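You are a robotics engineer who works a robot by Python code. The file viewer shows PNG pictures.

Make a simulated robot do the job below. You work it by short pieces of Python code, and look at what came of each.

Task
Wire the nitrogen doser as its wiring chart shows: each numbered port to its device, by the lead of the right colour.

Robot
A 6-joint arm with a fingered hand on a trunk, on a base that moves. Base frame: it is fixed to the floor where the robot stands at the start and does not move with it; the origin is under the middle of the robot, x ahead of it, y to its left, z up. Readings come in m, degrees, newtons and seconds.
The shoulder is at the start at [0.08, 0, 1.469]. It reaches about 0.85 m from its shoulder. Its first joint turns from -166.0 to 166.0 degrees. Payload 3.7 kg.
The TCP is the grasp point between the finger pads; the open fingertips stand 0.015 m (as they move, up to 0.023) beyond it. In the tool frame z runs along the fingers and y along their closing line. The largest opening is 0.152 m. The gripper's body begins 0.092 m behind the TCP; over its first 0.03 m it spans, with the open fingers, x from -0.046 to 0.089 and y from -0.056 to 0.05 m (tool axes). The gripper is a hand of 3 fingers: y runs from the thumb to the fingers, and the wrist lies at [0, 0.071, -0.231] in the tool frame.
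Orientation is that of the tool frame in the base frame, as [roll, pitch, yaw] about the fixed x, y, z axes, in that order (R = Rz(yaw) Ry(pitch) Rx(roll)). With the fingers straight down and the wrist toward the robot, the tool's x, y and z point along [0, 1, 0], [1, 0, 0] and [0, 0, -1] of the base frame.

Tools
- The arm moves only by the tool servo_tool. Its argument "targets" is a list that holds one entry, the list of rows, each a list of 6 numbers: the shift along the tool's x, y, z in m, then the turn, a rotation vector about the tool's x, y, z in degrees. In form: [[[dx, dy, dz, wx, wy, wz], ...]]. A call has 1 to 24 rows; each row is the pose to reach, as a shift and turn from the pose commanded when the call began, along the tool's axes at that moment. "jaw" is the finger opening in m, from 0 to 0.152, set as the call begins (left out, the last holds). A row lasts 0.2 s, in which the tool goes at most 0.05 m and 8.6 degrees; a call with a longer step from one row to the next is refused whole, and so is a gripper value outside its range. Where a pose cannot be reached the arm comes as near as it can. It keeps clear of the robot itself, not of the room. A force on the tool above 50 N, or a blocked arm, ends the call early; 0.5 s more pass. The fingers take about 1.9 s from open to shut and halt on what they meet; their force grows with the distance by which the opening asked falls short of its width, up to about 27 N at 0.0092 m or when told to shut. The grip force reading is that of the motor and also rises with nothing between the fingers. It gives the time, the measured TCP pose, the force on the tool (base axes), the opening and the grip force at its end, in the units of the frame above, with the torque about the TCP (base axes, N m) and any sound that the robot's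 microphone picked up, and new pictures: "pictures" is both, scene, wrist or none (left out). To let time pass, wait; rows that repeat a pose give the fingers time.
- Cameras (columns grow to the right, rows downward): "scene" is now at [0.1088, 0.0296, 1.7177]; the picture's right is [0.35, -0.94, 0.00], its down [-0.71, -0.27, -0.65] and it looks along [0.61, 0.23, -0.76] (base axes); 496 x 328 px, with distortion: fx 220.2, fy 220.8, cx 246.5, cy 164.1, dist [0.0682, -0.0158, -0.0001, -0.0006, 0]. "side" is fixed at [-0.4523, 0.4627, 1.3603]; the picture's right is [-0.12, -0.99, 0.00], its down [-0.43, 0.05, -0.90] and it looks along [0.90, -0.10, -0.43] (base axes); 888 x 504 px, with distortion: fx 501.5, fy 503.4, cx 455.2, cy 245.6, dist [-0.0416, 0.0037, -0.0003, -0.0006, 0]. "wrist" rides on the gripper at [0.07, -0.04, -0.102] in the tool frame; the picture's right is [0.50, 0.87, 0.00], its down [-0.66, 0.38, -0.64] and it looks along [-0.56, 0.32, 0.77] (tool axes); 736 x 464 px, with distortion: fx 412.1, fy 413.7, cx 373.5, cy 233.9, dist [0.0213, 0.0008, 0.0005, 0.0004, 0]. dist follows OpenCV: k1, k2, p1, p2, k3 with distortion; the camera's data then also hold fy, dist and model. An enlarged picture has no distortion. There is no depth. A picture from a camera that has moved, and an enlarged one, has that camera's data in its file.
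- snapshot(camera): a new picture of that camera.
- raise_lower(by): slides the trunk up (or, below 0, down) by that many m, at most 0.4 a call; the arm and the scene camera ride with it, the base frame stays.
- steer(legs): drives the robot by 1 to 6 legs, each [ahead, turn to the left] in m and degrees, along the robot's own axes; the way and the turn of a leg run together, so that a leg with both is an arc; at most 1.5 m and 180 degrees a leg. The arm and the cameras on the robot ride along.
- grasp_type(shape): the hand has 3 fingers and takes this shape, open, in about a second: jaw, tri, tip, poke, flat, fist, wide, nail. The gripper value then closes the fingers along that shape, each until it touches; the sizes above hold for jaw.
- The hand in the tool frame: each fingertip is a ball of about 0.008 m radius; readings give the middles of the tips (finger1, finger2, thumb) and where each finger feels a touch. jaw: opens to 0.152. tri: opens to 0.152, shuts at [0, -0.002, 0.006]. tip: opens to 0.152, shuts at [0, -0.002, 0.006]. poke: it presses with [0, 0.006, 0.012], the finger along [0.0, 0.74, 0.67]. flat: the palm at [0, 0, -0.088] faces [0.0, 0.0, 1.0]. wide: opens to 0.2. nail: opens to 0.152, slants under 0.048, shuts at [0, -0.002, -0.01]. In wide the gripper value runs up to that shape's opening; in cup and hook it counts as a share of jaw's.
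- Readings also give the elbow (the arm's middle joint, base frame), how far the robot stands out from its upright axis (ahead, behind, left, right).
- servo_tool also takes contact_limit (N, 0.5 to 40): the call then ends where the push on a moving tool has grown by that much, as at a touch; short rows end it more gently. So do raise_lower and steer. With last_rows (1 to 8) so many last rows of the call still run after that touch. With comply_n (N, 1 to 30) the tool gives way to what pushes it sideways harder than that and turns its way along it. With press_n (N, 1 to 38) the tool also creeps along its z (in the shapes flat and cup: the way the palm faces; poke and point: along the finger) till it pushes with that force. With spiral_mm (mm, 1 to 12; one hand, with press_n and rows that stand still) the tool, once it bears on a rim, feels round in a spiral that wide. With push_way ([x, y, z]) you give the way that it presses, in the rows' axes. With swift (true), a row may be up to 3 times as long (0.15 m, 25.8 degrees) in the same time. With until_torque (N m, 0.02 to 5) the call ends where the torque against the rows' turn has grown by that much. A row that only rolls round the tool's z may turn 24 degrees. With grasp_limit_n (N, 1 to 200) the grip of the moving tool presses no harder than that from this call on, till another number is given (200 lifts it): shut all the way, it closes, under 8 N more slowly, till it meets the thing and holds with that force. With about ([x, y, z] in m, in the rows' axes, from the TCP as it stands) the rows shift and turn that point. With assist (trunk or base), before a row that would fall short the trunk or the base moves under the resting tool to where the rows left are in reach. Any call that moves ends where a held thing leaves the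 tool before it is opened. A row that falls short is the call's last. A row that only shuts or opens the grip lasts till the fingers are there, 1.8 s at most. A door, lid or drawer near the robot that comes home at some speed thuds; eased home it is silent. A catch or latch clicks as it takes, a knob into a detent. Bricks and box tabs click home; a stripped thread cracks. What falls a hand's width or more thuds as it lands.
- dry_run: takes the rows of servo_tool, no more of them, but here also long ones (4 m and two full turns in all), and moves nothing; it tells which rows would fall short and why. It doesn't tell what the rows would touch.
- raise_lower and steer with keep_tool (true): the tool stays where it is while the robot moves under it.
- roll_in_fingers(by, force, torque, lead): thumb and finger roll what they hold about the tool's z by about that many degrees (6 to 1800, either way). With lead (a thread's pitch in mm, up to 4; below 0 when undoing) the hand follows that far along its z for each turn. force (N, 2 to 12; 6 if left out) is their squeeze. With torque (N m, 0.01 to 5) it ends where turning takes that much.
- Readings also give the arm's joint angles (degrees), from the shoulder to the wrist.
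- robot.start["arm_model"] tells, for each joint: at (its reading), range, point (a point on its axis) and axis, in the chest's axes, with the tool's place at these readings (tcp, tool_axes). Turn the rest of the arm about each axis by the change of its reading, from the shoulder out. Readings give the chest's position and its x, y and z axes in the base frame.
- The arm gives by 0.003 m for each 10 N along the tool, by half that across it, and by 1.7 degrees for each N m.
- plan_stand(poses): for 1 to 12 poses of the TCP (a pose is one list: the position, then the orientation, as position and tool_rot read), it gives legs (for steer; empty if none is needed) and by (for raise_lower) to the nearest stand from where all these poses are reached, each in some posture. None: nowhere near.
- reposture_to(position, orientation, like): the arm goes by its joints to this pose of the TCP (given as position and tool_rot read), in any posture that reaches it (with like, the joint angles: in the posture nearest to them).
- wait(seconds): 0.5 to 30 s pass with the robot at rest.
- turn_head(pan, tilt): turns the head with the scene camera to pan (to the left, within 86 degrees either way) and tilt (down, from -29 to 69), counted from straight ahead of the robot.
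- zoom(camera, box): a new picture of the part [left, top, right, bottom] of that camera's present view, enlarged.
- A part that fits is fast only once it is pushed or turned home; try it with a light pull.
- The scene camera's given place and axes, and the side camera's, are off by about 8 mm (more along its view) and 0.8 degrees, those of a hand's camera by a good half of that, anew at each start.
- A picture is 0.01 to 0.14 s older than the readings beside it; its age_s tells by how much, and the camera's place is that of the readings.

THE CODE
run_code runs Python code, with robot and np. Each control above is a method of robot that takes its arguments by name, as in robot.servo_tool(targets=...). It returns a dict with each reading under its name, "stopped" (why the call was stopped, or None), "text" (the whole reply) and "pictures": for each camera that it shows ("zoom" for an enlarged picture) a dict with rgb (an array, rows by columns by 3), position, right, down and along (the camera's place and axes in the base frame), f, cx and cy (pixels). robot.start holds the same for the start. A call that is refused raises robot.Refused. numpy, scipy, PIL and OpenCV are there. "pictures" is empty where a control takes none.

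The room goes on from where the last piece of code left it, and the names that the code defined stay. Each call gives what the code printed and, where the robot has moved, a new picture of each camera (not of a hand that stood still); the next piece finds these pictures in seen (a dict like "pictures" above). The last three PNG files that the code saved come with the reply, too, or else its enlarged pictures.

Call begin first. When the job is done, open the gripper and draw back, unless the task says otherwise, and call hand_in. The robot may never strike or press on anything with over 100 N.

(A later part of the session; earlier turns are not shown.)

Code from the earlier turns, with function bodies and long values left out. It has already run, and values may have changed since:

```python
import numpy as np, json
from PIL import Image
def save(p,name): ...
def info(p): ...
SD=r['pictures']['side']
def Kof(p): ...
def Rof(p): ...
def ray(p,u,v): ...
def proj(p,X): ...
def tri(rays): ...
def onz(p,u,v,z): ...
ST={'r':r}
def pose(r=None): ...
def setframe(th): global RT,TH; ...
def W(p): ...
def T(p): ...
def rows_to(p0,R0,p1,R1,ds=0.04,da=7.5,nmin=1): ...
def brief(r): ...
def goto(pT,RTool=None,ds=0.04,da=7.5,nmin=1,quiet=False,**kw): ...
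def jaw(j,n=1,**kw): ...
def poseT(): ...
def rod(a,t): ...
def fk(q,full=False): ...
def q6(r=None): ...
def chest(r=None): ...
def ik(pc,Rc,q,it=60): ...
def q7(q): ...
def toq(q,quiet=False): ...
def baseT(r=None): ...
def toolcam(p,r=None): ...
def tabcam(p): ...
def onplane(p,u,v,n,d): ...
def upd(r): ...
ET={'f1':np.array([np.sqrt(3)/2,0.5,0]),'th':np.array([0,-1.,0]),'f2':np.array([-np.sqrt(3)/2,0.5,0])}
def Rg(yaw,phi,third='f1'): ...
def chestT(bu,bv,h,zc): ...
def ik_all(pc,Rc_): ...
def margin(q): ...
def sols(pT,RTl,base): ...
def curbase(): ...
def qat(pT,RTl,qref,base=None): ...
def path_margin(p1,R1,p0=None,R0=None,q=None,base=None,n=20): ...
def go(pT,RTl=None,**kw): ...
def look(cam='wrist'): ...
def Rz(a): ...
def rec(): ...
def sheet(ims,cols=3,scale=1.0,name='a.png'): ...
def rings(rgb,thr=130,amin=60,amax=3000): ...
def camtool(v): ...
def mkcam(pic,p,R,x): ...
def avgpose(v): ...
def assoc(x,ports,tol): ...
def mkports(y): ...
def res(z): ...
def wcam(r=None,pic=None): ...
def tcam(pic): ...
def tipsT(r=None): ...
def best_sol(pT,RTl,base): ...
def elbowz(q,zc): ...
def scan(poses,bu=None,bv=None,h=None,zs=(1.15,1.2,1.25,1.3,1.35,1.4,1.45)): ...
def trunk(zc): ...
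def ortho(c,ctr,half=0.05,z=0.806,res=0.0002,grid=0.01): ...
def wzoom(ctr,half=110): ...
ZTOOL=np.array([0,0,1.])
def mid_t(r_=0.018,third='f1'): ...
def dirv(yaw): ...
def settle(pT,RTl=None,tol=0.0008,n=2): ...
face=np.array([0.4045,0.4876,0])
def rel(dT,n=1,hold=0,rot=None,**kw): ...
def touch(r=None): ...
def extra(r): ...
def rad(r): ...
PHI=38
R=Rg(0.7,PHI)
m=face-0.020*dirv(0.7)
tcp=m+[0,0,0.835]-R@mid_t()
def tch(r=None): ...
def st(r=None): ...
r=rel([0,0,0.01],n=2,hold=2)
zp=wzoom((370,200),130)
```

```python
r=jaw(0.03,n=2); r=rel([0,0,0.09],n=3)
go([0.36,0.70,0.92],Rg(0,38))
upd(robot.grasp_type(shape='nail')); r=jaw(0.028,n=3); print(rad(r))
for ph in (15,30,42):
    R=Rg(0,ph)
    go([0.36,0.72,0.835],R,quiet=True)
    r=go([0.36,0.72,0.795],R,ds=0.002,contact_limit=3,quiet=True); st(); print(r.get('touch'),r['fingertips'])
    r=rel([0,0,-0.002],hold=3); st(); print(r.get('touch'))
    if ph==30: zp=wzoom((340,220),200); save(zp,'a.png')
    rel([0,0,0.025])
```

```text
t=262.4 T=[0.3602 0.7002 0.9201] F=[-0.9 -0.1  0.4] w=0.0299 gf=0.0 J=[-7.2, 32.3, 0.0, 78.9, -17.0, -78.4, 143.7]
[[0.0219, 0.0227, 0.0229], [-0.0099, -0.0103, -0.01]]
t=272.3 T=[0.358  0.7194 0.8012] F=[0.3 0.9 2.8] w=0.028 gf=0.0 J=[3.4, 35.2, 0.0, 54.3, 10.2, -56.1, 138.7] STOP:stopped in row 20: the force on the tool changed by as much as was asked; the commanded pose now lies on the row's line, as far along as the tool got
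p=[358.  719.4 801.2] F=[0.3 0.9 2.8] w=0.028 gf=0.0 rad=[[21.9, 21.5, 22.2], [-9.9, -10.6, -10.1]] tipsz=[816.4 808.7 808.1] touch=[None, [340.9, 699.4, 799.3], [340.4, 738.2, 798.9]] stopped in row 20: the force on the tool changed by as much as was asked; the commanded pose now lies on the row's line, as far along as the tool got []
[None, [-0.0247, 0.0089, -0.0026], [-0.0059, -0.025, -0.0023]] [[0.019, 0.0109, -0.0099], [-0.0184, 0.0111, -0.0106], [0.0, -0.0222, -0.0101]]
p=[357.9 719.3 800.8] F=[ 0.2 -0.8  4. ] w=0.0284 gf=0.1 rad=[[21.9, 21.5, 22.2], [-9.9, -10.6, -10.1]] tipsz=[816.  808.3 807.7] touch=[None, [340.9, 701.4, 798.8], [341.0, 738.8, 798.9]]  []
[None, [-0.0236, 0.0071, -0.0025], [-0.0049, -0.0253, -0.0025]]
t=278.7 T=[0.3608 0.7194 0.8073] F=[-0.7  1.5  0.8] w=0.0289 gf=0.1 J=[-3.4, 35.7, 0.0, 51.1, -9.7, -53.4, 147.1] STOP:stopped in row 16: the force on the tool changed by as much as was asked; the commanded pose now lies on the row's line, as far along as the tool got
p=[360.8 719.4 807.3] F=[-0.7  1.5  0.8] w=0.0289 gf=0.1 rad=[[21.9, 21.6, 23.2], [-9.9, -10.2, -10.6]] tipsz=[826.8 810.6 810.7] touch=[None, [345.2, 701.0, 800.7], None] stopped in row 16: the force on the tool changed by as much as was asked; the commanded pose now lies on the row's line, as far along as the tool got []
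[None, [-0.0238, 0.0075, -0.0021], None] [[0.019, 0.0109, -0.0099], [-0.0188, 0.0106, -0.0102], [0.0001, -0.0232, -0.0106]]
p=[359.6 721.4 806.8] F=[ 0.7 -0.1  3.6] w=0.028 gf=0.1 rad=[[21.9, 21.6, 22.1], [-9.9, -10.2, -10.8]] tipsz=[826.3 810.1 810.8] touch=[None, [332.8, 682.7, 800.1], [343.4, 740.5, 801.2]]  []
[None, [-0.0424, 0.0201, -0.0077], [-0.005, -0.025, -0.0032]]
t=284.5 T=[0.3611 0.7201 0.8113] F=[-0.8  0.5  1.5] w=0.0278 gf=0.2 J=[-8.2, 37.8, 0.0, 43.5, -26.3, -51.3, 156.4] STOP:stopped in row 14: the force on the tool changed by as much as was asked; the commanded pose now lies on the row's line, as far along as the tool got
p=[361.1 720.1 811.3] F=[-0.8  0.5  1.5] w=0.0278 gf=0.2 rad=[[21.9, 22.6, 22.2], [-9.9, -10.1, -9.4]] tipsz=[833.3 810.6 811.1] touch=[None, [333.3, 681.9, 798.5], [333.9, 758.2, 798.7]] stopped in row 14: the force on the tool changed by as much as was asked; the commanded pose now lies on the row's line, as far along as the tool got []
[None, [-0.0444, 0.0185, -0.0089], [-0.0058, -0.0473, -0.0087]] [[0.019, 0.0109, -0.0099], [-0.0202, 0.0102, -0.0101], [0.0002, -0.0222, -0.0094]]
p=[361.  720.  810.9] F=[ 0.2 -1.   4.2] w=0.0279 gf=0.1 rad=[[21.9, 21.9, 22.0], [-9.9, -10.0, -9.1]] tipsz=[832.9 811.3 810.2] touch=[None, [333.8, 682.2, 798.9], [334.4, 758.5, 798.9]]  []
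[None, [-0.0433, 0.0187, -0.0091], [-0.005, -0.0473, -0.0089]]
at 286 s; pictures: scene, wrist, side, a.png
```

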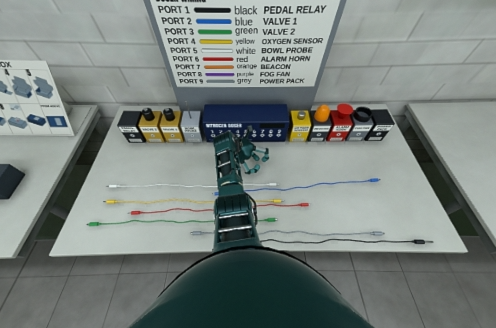

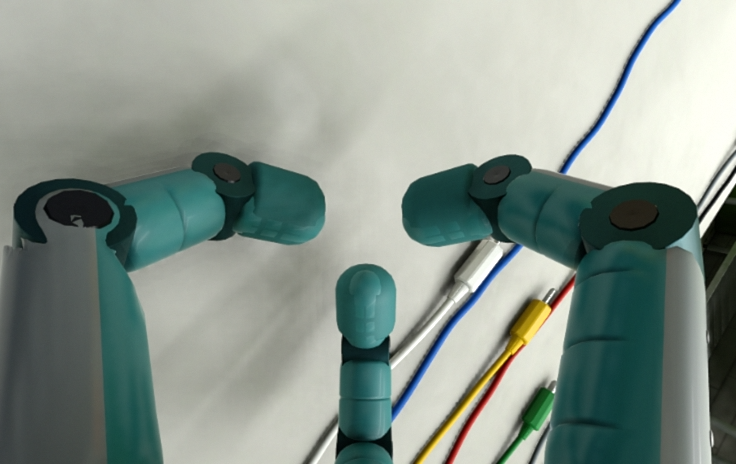

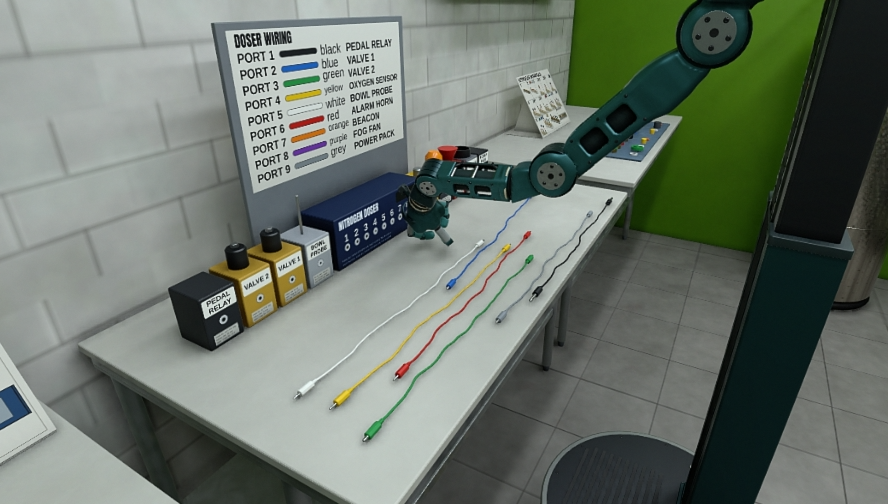

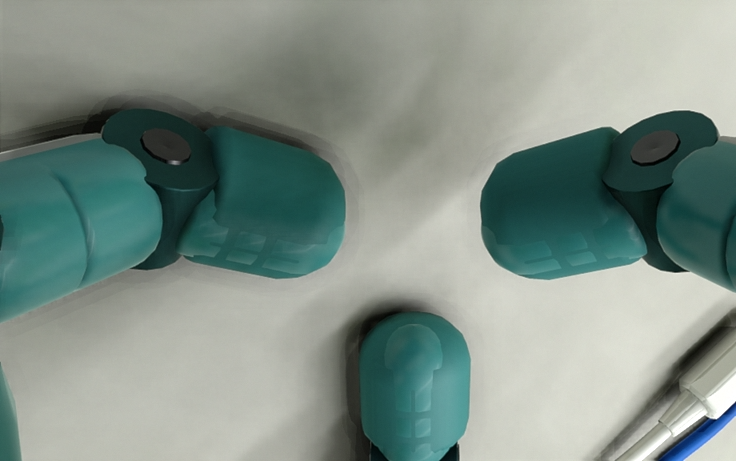

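```python
go([0.36,0.68,0.90],Rg(0,30))
for bv in (0.093,0.15):
    print(bv)
    scan([([0.37,0.488,0.80],Rg(180,0)),([0.2,0.6,0.80],Rg(0,0)),([0.3,0.81,0.84],Rg(270,0)),([0.3,0.81,0.84],Rg(270,-15))],bv=bv,zs=(1.2,1.25,1.3,1.35,1.4,1.45))
print('th')
scan([([0.37,0.488,0.80],Rg(180,0,'th')),([0.2,0.6,0.80],Rg(0,0,'th')),([0.3,0.81,0.84],Rg(270,-15,'th'))],bv=0.15,zs=(1.2,1.25,1.3,1.35,1.4,1.45))
```

```text
t=287.0 T=[0.3623 0.6775 0.9005] F=[-0.4 -0.  -0.4] w=0.0279 gf=0.1 J=[-3.4, 27.7, 0.0, 86.0, -7.9, -80.0, 142.7]
0.093
1.2  | m -38 e0.89 [   5   21  109  -55 -153  -80] | m   7 e0.89 [-10  20 110  13 -91 165] |   none       | m  38 e1.01 [  -7   51   56  -39  -77 -110]
1.25  | m -31 e0.93 [   5   17  102  -42 -146  -65] | m   9 e0.93 [-10  16 104  13 -82 163] |   none       | m  46 e1.06 [  -7   50   48  -41  -69 -103]
1.3  | m -23 e0.98 [   5   14   95  -34 -138  -55] | m  12 e0.98 [-10  13  96  13 -72 160] |   none       | m  30 e1.12 [ -7  52  32 -45 -59 -93]
1.35  | m -14 e1.03 [   5   14   85  -29 -129  -47] | m  15 e1.02 [-10  12  87  14 -62 157] |   none       |   none      
1.4  | m  -4 e1.08 [   5   14   73  -25 -119  -41] | m  18 e1.08 [-10  13  75  16 -51 154] |   none       |   none      
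1.45  | m   8 e1.13 [   5   17   57  -23 -107  -36] | m  24 e1.13 [-10  16  59  20 -39 148] |   none       |   none      
0.15
1.2  | m -40 e0.87 [   6   13  121  -63 -155  -90] | m   5 e0.87 [-12  12 123  12 -96 167] | m  24 e1.02 [  -7   52   58  -36  -91 -120] | m  29 e0.96 [  -7   39   79  -38  -86 -117]
1.25  | m -34 e0.92 [   6    8  115  -47 -149  -71] | m   7 e0.92 [-12   7 116  12 -85 165] | m  32 e1.06 [  -7   50   50  -36  -83 -115] | m  36 e1.00 [  -7   37   73  -39  -79 -111]
1.3  | m -26 e0.96 [   6    5  107  -37 -141  -59] | m   9 e0.96 [-12   4 108  12 -74 163] | m  35 e1.11 [  -7   51   37  -38  -74 -107] | m  43 e1.04 [  -7   35   65  -40  -72 -105]
1.35  | m -17 e1.01 [   6    4   98  -30 -132  -51] | m  12 e1.01 [-12   3  99  13 -64 160] |   none       | m  51 e1.09 [ -7  36  53 -44 -63 -97]
1.4  | m  -7 e1.06 [   6    4   87  -27 -122  -44] | m  15 e1.06 [-12   3  88  14 -53 157] |   none       | m  29 e1.17 [ -7  41  31 -51 -52 -82]
1.45  | m   4 e1.11 [   6    6   73  -24 -111  -38] | m  19 e1.11 [-12   5  74  17 -42 153] |   none       |   none      
th
1.2  | m -25 e0.87 [  28    9  127   61 -140  108] | m -17 e0.91 [ -25   25  101  -52 -132  -99] | m  -6 e1.09 [   0   65   30    0 -121    0]
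1.25  | m -18 e0.91 [  28    4  120   51 -133   95] | m -11 e0.95 [ -25   22   95  -46 -126  -90] |   none      
1.3  | m -11 e0.96 [  28    1  113   44 -126   84] | m  -3 e0.99 [ -25   19   87  -42 -118  -82] |   none      
1.35  | m  -3 e1.01 [  28   -1  103   40 -118   76] | m   5 e1.04 [ -25   19   77  -38 -110  -74] |   none      
1.4  | m   6 e1.06 [  28   -1   92   37 -109   68] | m  14 e1.09 [ -25   20   64  -36 -101  -67] |   none      
1.45  | m  15 e1.11 [  28    1   79   35 -100   62] | m  26 e1.15 [-25  25  45 -36 -89 -58] |   none
at 287 s; pictures: scene, wrist, side
```

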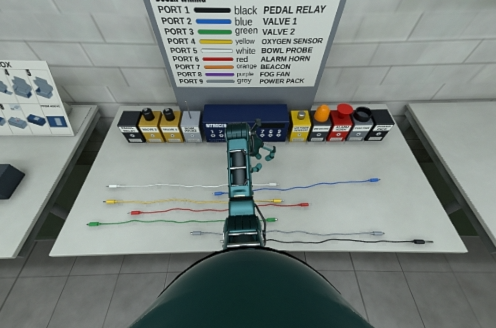

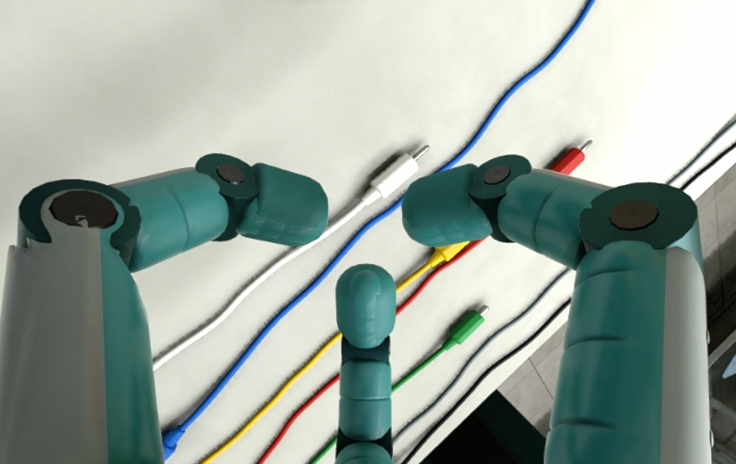

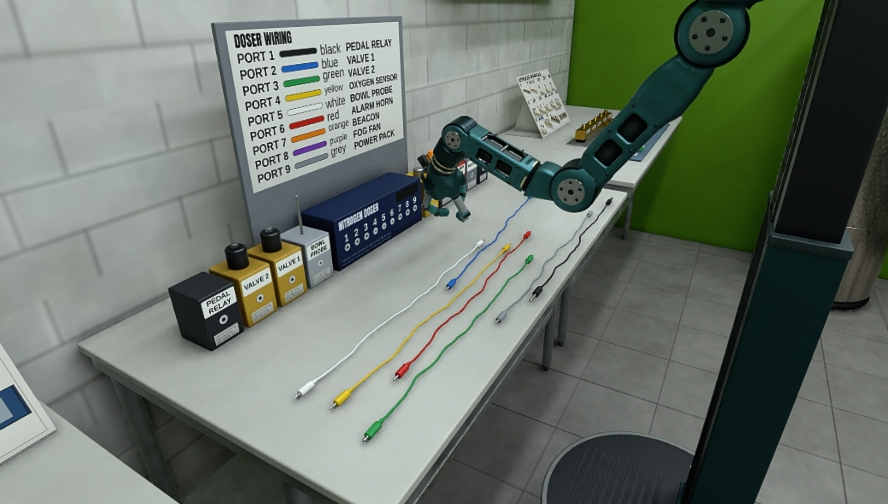

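```python
def mid_n(r_=0.0165,third='f1'): return -0.5*r_*ET[third]-0.010*ZTOOL
PHI=27
R=Rg(0.7,PHI); m=face-0.019*dirv(0.7)
tcp=m+[0,0,0.86]-R@mid_n()
go(tcp,R); r=look(); c=wcam()
zp=wzoom(proj(c,[0.39,0.488,0.806])[0],130); cz=wcam(pic=zp)
Image.fromarray(ortho(cz,(0.39,0.488),(0.04,0.025),res=0.000125,grid=0.005)).save('b.png')
```

```text
t=288.4 T=[0.3956 0.4886 0.8545] F=[ 0.8 -0.3 -0.4] w=0.0279 gf=0.1 J=[4.7, -4.9, 0.0, 122.3, -0.2, -83.2, 135.9]
at 289 s; pictures: scene, wrist, side, b.png
```

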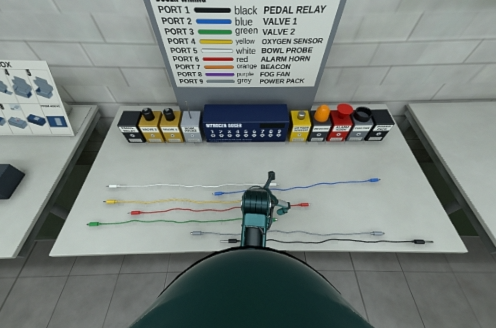

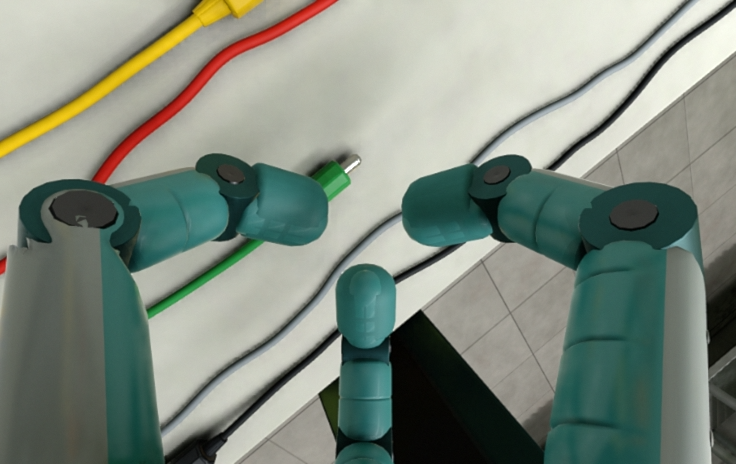

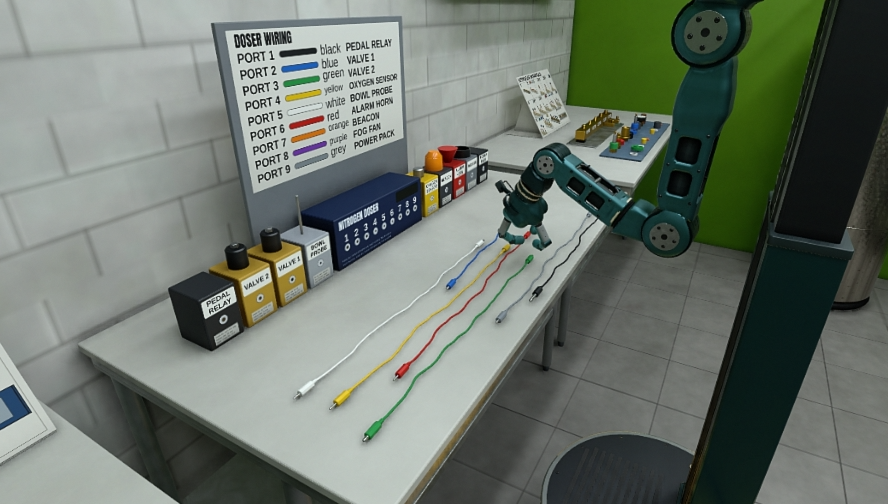

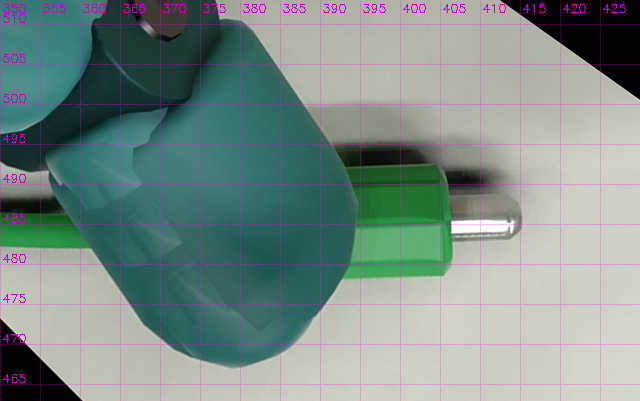

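```python
def pview(face,yaw,half=(0.04,0.025),name='b.png',z=0.806,zh=130):
    r=look(); c=wcam(); ctr=np.array(face)-0.012*dirv(yaw); ctr[2]=z
    zp=wzoom(proj(c,ctr)[0],zh); cz=wcam(pic=zp)
    Image.fromarray(ortho(cz,ctr[:2],half,z=z,res=0.000125,grid=0.005)).save(name); return cz
face=np.array([0.536,0.548,0]); R=Rg(0,PHI)
go(face+[-0.005,0.025,0.87],R)
cz=pview(face,0)
```

```text
t=290.3 T=[0.5295 0.5724 0.8705] F=[-0.1  0.5  0. ] w=0.0279 gf=0.3 J=[24.4, 14.8, 0.0, 101.0, 10.0, -83.3, 119.1]
at 291 s; pictures: scene, wrist, side, b.png
```

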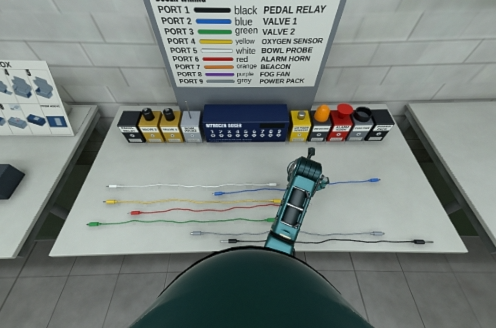

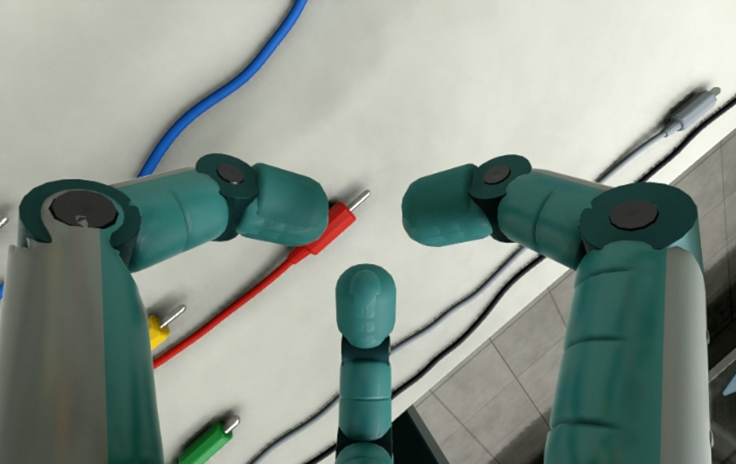

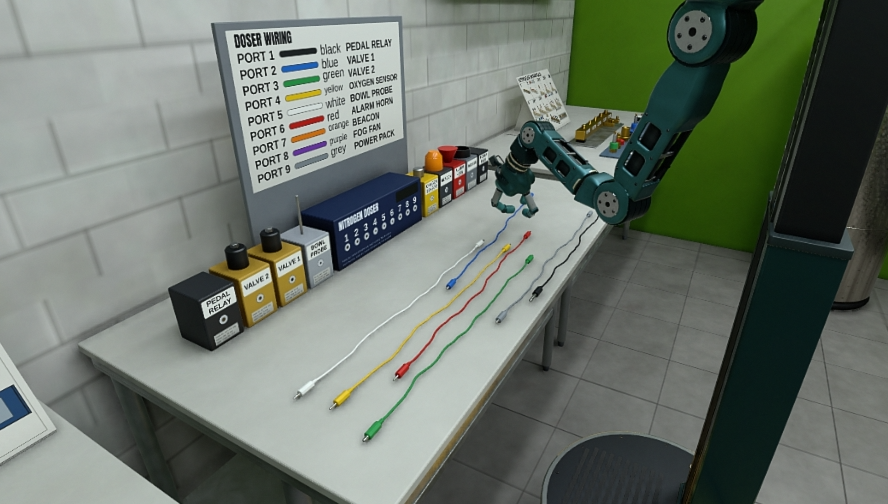

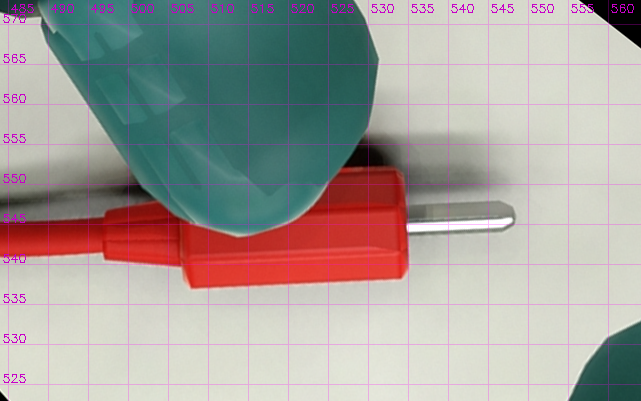

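```python
face=np.array([0.5345,0.5454,0]); yaw=3.3
R=Rg(yaw,PHI); m=face-0.018*dirv(yaw)
tcp=m+[0,0,0.828]-R@mid_n()
go(tcp,R); settle(tcp,R); print(tipsT())
r=go(tcp+[0,0,-0.024],R,ds=0.002,contact_limit=3,quiet=True); st()
zp=wzoom((365,230),130); save(zp,'a.png')
Rn=poseT()[1]
r=upd(robot.servo_tool(targets=[[[0,0,0,0,0,0]]*4],press_n=4,push_way=list(map(float,Rn.T@[0,0,-1])))); st()
r=rel([0,0,-0.0015],hold=5,jaw=0.0,grasp_limit_n=5); st()
zp=wzoom((365,230),130); save(zp,'b.png')
```

```text
t=291.4 T=[0.5303 0.5455 0.8234] F=[-0.  -0.6 -0.3] w=0.0279 gf=0.0 J=[27.0, 8.7, 0.0, 99.2, 13.5, -76.5, 111.8]
[[0.5448 0.5454 0.8403]
 [0.5169 0.5243 0.8258]
 [0.514  0.5625 0.8254]]
t=295.4 T=[0.5252 0.5451 0.8061] F=[-0.2  0.7  1.1] w=0.0283 gf=0.1 J=[26.7, 7.8, 0.0, 96.3, 14.0, -72.7, 111.1] STOP:stopped in row 12: the force on the tool changed by as much as was asked; the commanded pose now lies on the row's line, as far along as the tool got
p=[525.2 545.1 806.1] F=[-0.2  0.7  1.1] w=0.0283 gf=0.1 rad=[[21.9, 21.9, 22.2], [-9.9, -10.0, -9.9]] tipsz=[824.8 810.1 810. ] touch=[None, [509.2, 524.6, 800.7], [507.6, 564.0, 799.8]] stopped in row 12: the force on the tool changed by as much as was asked; the commanded pose now lies on the row's line, as far along as the tool got []
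p=[525.2 545.1 805.8] F=[ 0.2 -0.3  3.3] w=0.0282 gf=0.1 rad=[[21.9, 21.9, 22.2], [-9.9, -10.0, -9.9]] tipsz=[824.6 809.7 809.7] touch=[None, [510.4, 525.5, 800.6], [507.8, 563.7, 801.1]]  []
p=[527.  543.8 803. ] F=[-0.6 -1.1  4.4] w=0.014 gf=4.7 rad=[[14.5, 14.7, 13.6], [-11.2, -11.1, -10.9]] tipsz=[819.5 809.3 809.4] touch=[[531.2, 544.4, 812.0], [516.7, 538.0, 805.9], [515.7, 548.7, 807.4]]  []
at 298 s; pictures: scene, wrist, side, a.png, b.png
```

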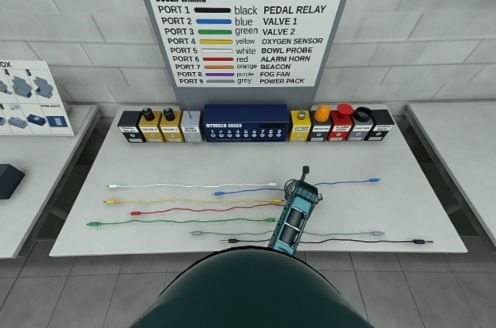

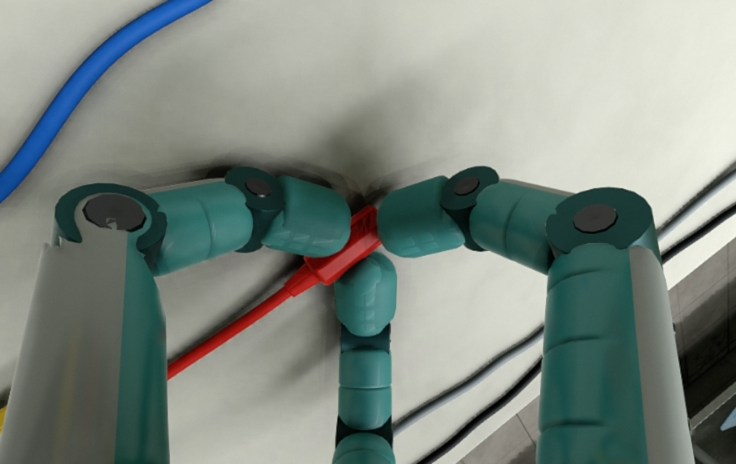

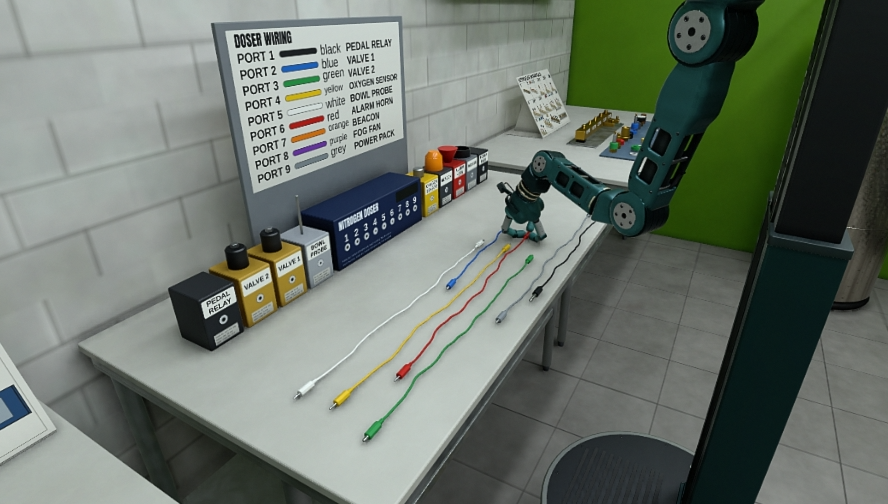

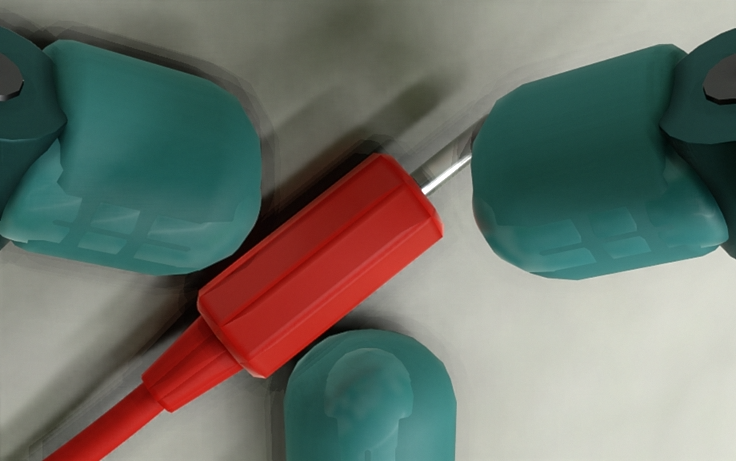

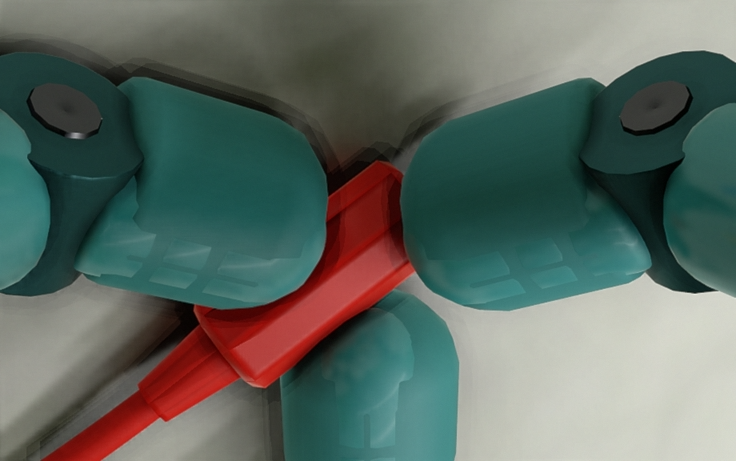

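```python
ims=[]
for d in (0.004,0.004,0.008,0.016):
    r=rel([0,0,d],n=2,hold=2); st(); print(r.get('touch'))
    ims.append(wzoom((365,230),130)['rgb'])
    if r['stopped']: break
sheet(ims,2,1.0,'a.png')
p=poseT()[0]
uv=proj(tabcam(SD),p)[0]; r=robot.zoom(camera='side',box=[uv[0]-70,uv[1]-45,uv[0]+70,uv[1]+35]); save(r['pictures']['zoom'],'b.png')
```

```text
p=[527.4 544.5 804.4] F=[-0.1  0.1 -0.1] w=0.0134 gf=2.5 rad=[[14.5, 14.7, 15.0], [-11.2, -11.1, -10.0]] tipsz=[820.9 810.7 810. ] touch=[[532.1, 545.9, 811.1], [517.8, 538.2, 806.5], [515.9, 550.0, 807.1]]  []
[[0.0069, 0.0026, -0.0038], [-0.0097, 0.001, -0.0064], [-0.0045, -0.0097, -0.0074]]
p=[526.7 545.3 810. ] F=[-0.  -0.6  0.3] w=0.0134 gf=3.5 rad=[[14.5, 14.6, 15.0], [-11.2, -10.1, -10.0]] tipsz=[826.5 815.4 815.6] touch=[[531.1, 546.2, 817.3], [516.5, 538.8, 812.4], [515.8, 551.2, 813.0]]  []
[[0.0066, 0.0031, -0.0045], [-0.0101, 0.001, -0.0069], [-0.0037, -0.0096, -0.0074]]
p=[527.  545.8 819.2] F=[-0.5 -0.1  0.1] w=0.0134 gf=3.7 rad=[[14.5, 14.6, 15.0], [-11.2, -10.1, -10.0]] tipsz=[835.7 824.6 824.8] touch=[[531.9, 546.9, 826.1], [516.4, 539.5, 822.3], [515.3, 552.1, 823.1]]  []
[[0.007, 0.003, -0.0039], [-0.01, 0.0008, -0.0077], [-0.0037, -0.0102, -0.0086]]
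p=[527.3 545.4 835. ] F=[0.1 0.2 0.1] w=0.0137 gf=3.6 rad=[[13.8, 15.3, 14.6], [-9.8, -10.8, -11.6]] tipsz=[850.  840.9 841.9] touch=[[532.4, 545.7, 843.4], [516.6, 539.3, 836.3], [515.1, 550.9, 838.5]]  []
[[0.0072, 0.0042, -0.0052], [-0.0108, 0.0001, -0.0062], [-0.0047, -0.0098, -0.0085]]
at 301 s; pictures: scene, wrist, side, a.png, b.png
```

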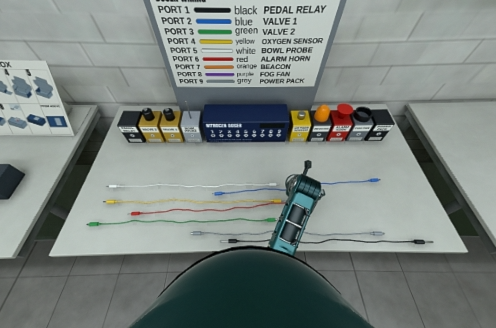

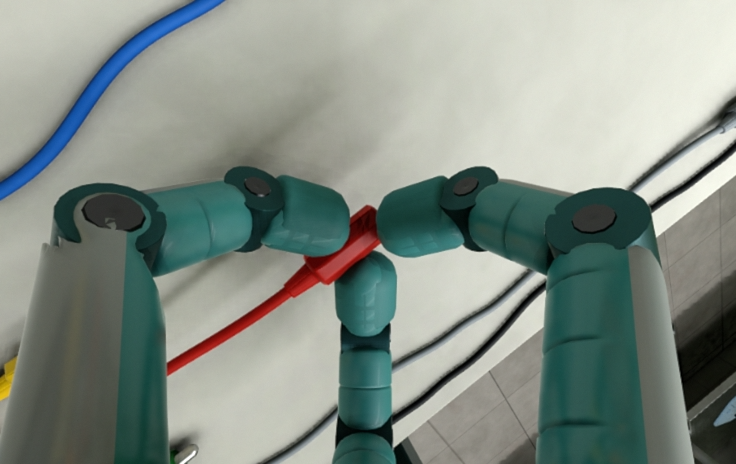

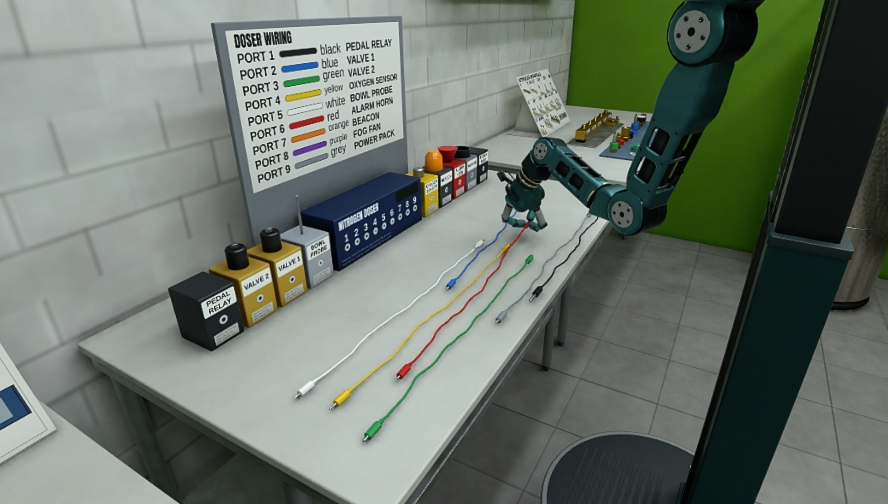

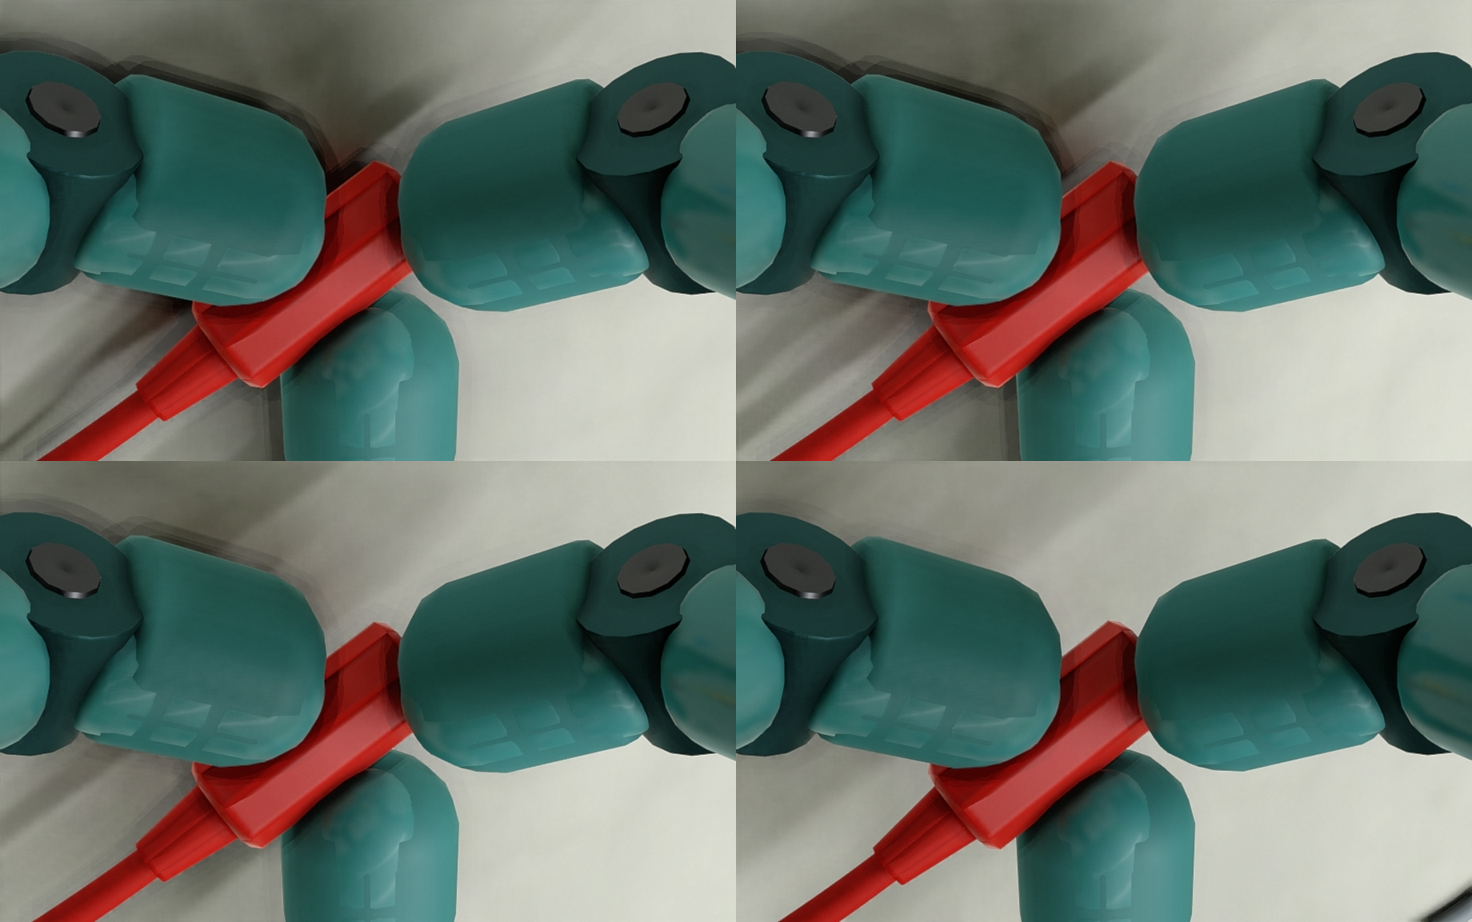

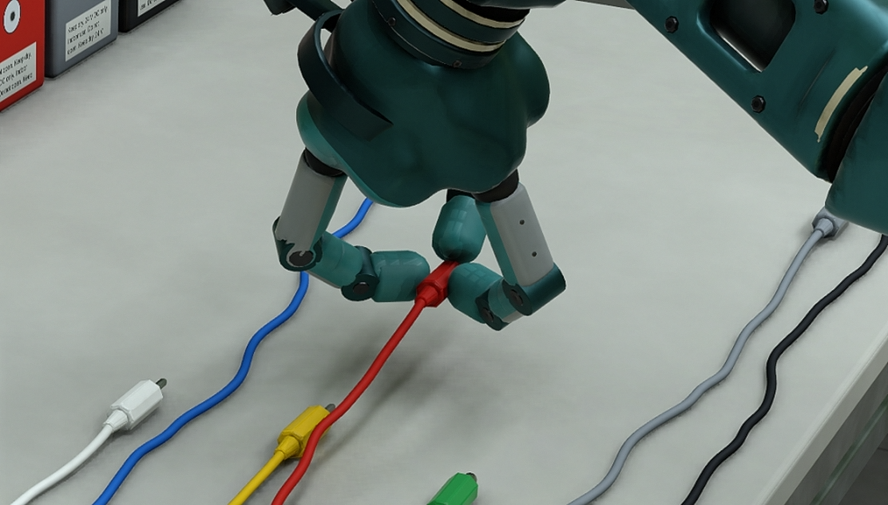

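```python
r=rel([0,0,-0.018],n=2,hold=1); st()
ims=[]
for g in (8,14,27):
    r=rel([0,0,0.0002],hold=5,grasp_limit_n=g); st()
    ims.append(wzoom((365,230),130)['rgb'])
    if r['stopped']: break
sheet(ims,2,1.0,'a.png')
```

```text
p=[526.7 544.9 816.9] F=[-0.4  0.1 -0.3] w=0.0142 gf=3.6 rad=[[13.8, 15.3, 14.6], [-9.8, -10.8, -11.6]] tipsz=[831.9 822.8 823.8] touch=[[532.4, 545.7, 824.0], [516.7, 538.1, 819.1], [514.7, 551.2, 821.5]]  []
p=[526.7 544.7 816.9] F=[ 0.1 -0.  -0.2] w=0.0136 gf=6.2 rad=[[13.2, 13.5, 13.8], [-10.3, -10.2, -11.3]] tipsz=[832.  823.  823.8] touch=[[531.5, 545.6, 824.5], [515.1, 537.9, 820.7], [515.4, 550.5, 819.8]]  []
p=[526.7 544.7 816.9] F=[-0.  -0.1 -0.1] w=0.0135 gf=9.6 rad=[[12.8, 13.5, 13.8], [-11.2, -10.2, -11.3]] tipsz=[832.7 823.  823.8] touch=[[530.9, 545.0, 824.2], [516.6, 538.0, 819.7], [516.5, 550.2, 819.8]]  []
p=[526.7 544.7 816.9] F=[ 0.2 -0.1  0. ] w=0.0126 gf=18.7 rad=[[11.3, 13.5, 13.8], [-11.3, -10.2, -11.3]] tipsz=[832.1 823.  823.8] touch=[[529.9, 544.3, 824.7], [516.1, 539.6, 817.6], [516.2, 550.9, 819.5]]  []
at 307 s; pictures: scene, wrist, side, a.png
```

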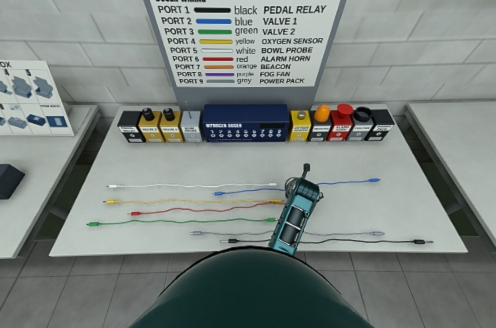

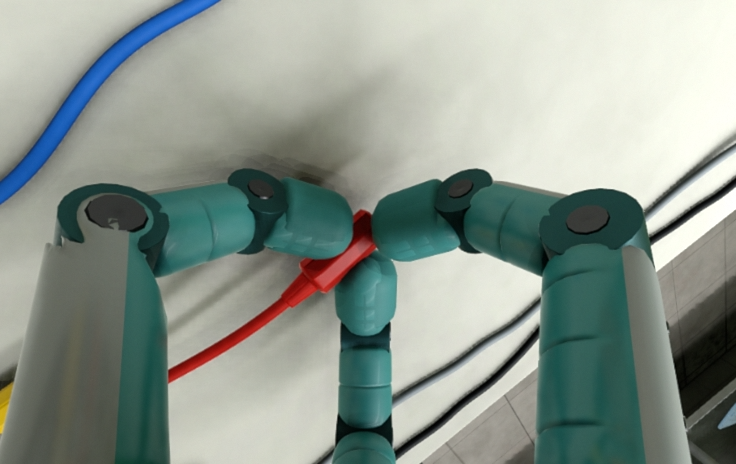

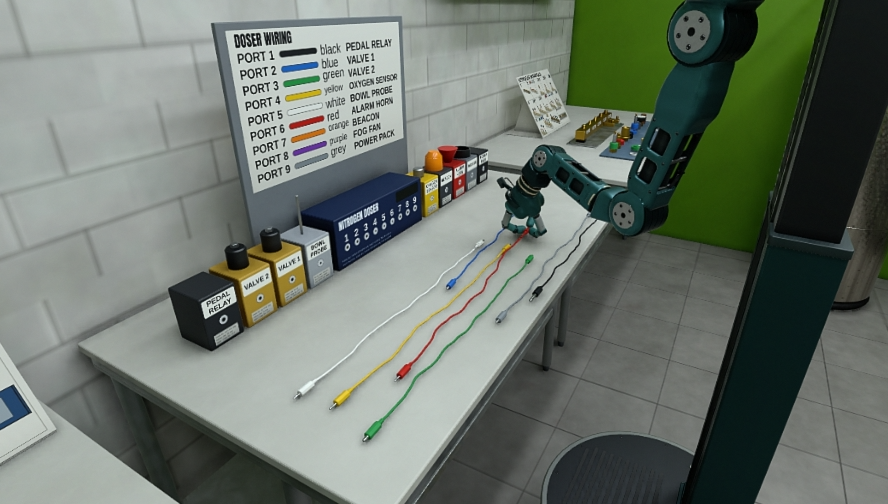

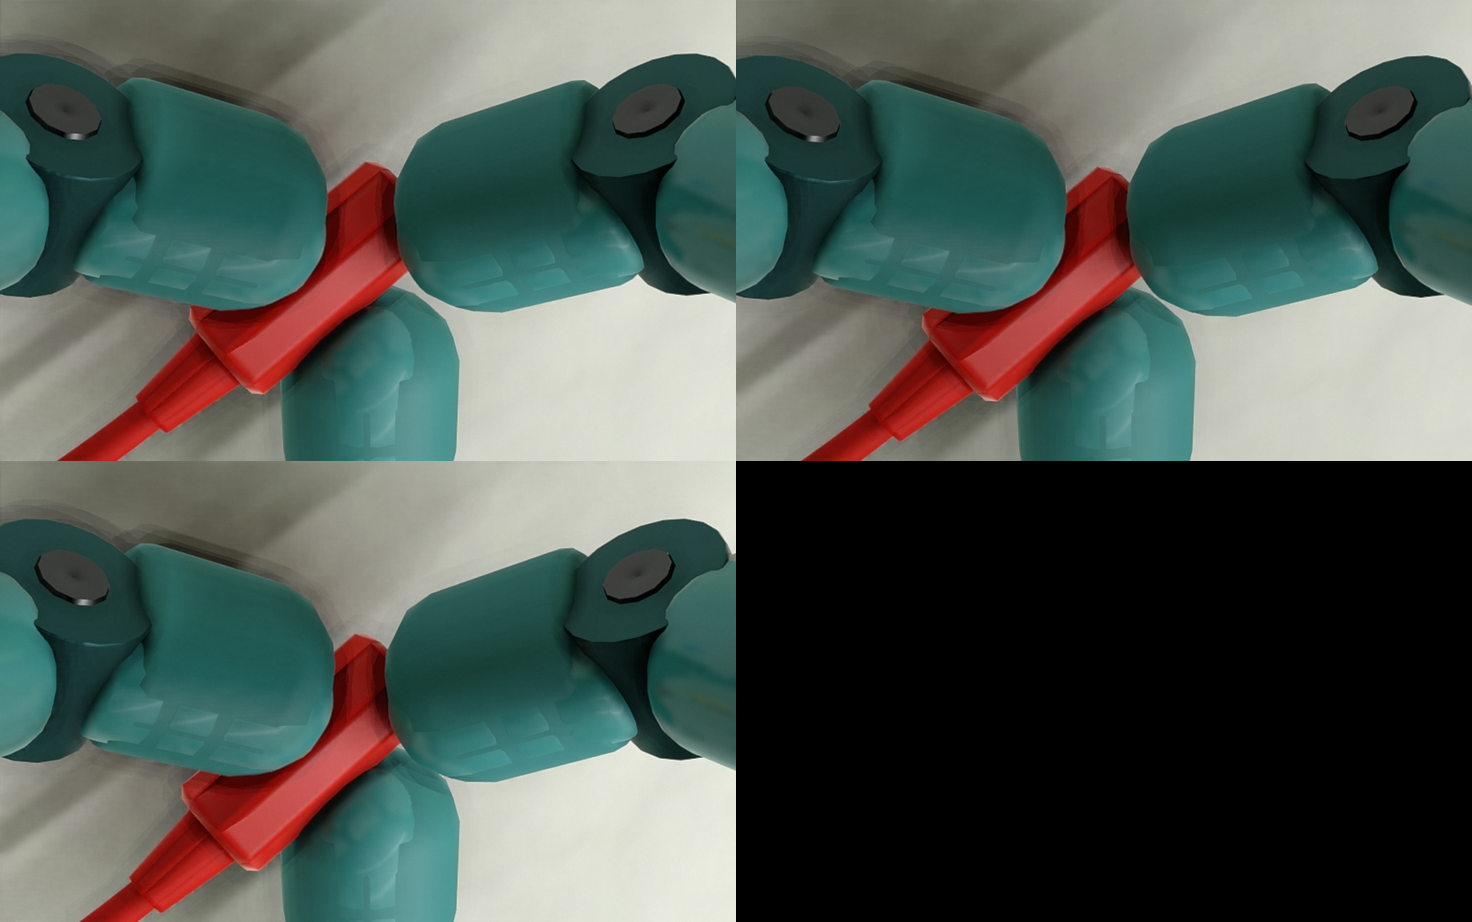

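```python
ims=[]
r=upd(robot.wait(seconds=8)); st(); ims.append(wzoom((365,230),130)['rgb'])
for k in range(3):
    r=rel([0,0,0.0001],hold=3,grasp_limit_n=2); st()
    r=rel([0,0,-0.0001],hold=3,grasp_limit_n=27); st()
    ims.append(wzoom((365,230),130)['rgb'])
    if r['stopped']: break
sheet(ims,2,1.0,'a.png')
```

```text
p=[526.7 544.7 816.9] F=[ 0.1  0.  -0.2] w=0.0123 gf=19.1 rad=[[11.3, 13.5, 13.8], [-11.3, -10.2, -11.3]] tipsz=[832.1 823.  823.8] touch=[[529.7, 544.5, 823.7], [517.2, 537.5, 818.6], [516.7, 550.9, 820.7]]  []
p=[526.7 544.7 816.9] F=[ 0.1 -0.3 -0.1] w=0.0133 gf=2.5 rad=[[12.4, 14.9, 14.9], [-11.5, -10.9, -10.0]] tipsz=[832.8 823.1 822.5] touch=[[530.4, 544.4, 823.9], [518.8, 538.1, 817.8], [516.4, 549.0, 817.2]]  []
p=[526.7 544.7 817. ] F=[ 0.4 -0.3  0.2] w=0.0088 gf=18.4 rad=[[5.5, 14.0, 12.9], [-14.9, -10.0, -10.7]] tipsz=[832.8 822.7 823.8] touch=[[520.9, 544.9, 825.6], [517.8, 538.5, 817.5], [518.0, 549.2, 817.7]]  []
p=[526.7 544.7 816.9] F=[-0.4  0.1  0.1] w=0.0111 gf=2.1 rad=[[11.9, 14.0, 14.1], [-9.9, -10.0, -9.7]] tipsz=[831.1 822.6 822.7] touch=[None, [516.5, 538.3, 817.9], [516.7, 550.1, 819.4]]  []
p=[526.7 544.7 817. ] F=[-0.1  0.1  0.2] w=0.0076 gf=19.1 rad=[[4.0, 14.0, 13.4], [-15.0, -10.0, -9.5]] tipsz=[832.2 822.7 822.7] touch=[[520.8, 545.1, 824.6], [518.8, 539.1, 817.0], [518.4, 549.2, 817.0]]  []
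p=[526.7 544.7 816.9] F=[-0.   0.  -0.2] w=0.0099 gf=2.0 rad=[[9.3, 14.0, 14.1], [-11.2, -10.0, -10.4]] tipsz=[831.1 822.6 823. ] touch=[[529.2, 545.2, 822.2], [517.7, 538.9, 818.8], [516.4, 549.8, 818.6]]  []
p=[526.7 544.7 817. ] F=[ 0.3  0.1 -0. ] w=0.0069 gf=18.7 rad=[[4.3, 14.0, 13.4], [-15.0, -10.0, -10.4]] tipsz=[832.3 822.7 823.3] touch=[[521.9, 544.9, 823.1], [519.0, 538.6, 817.7], [518.6, 549.2, 818.1]]  []
at 324 s; pictures: scene, wrist, side, a.png
```

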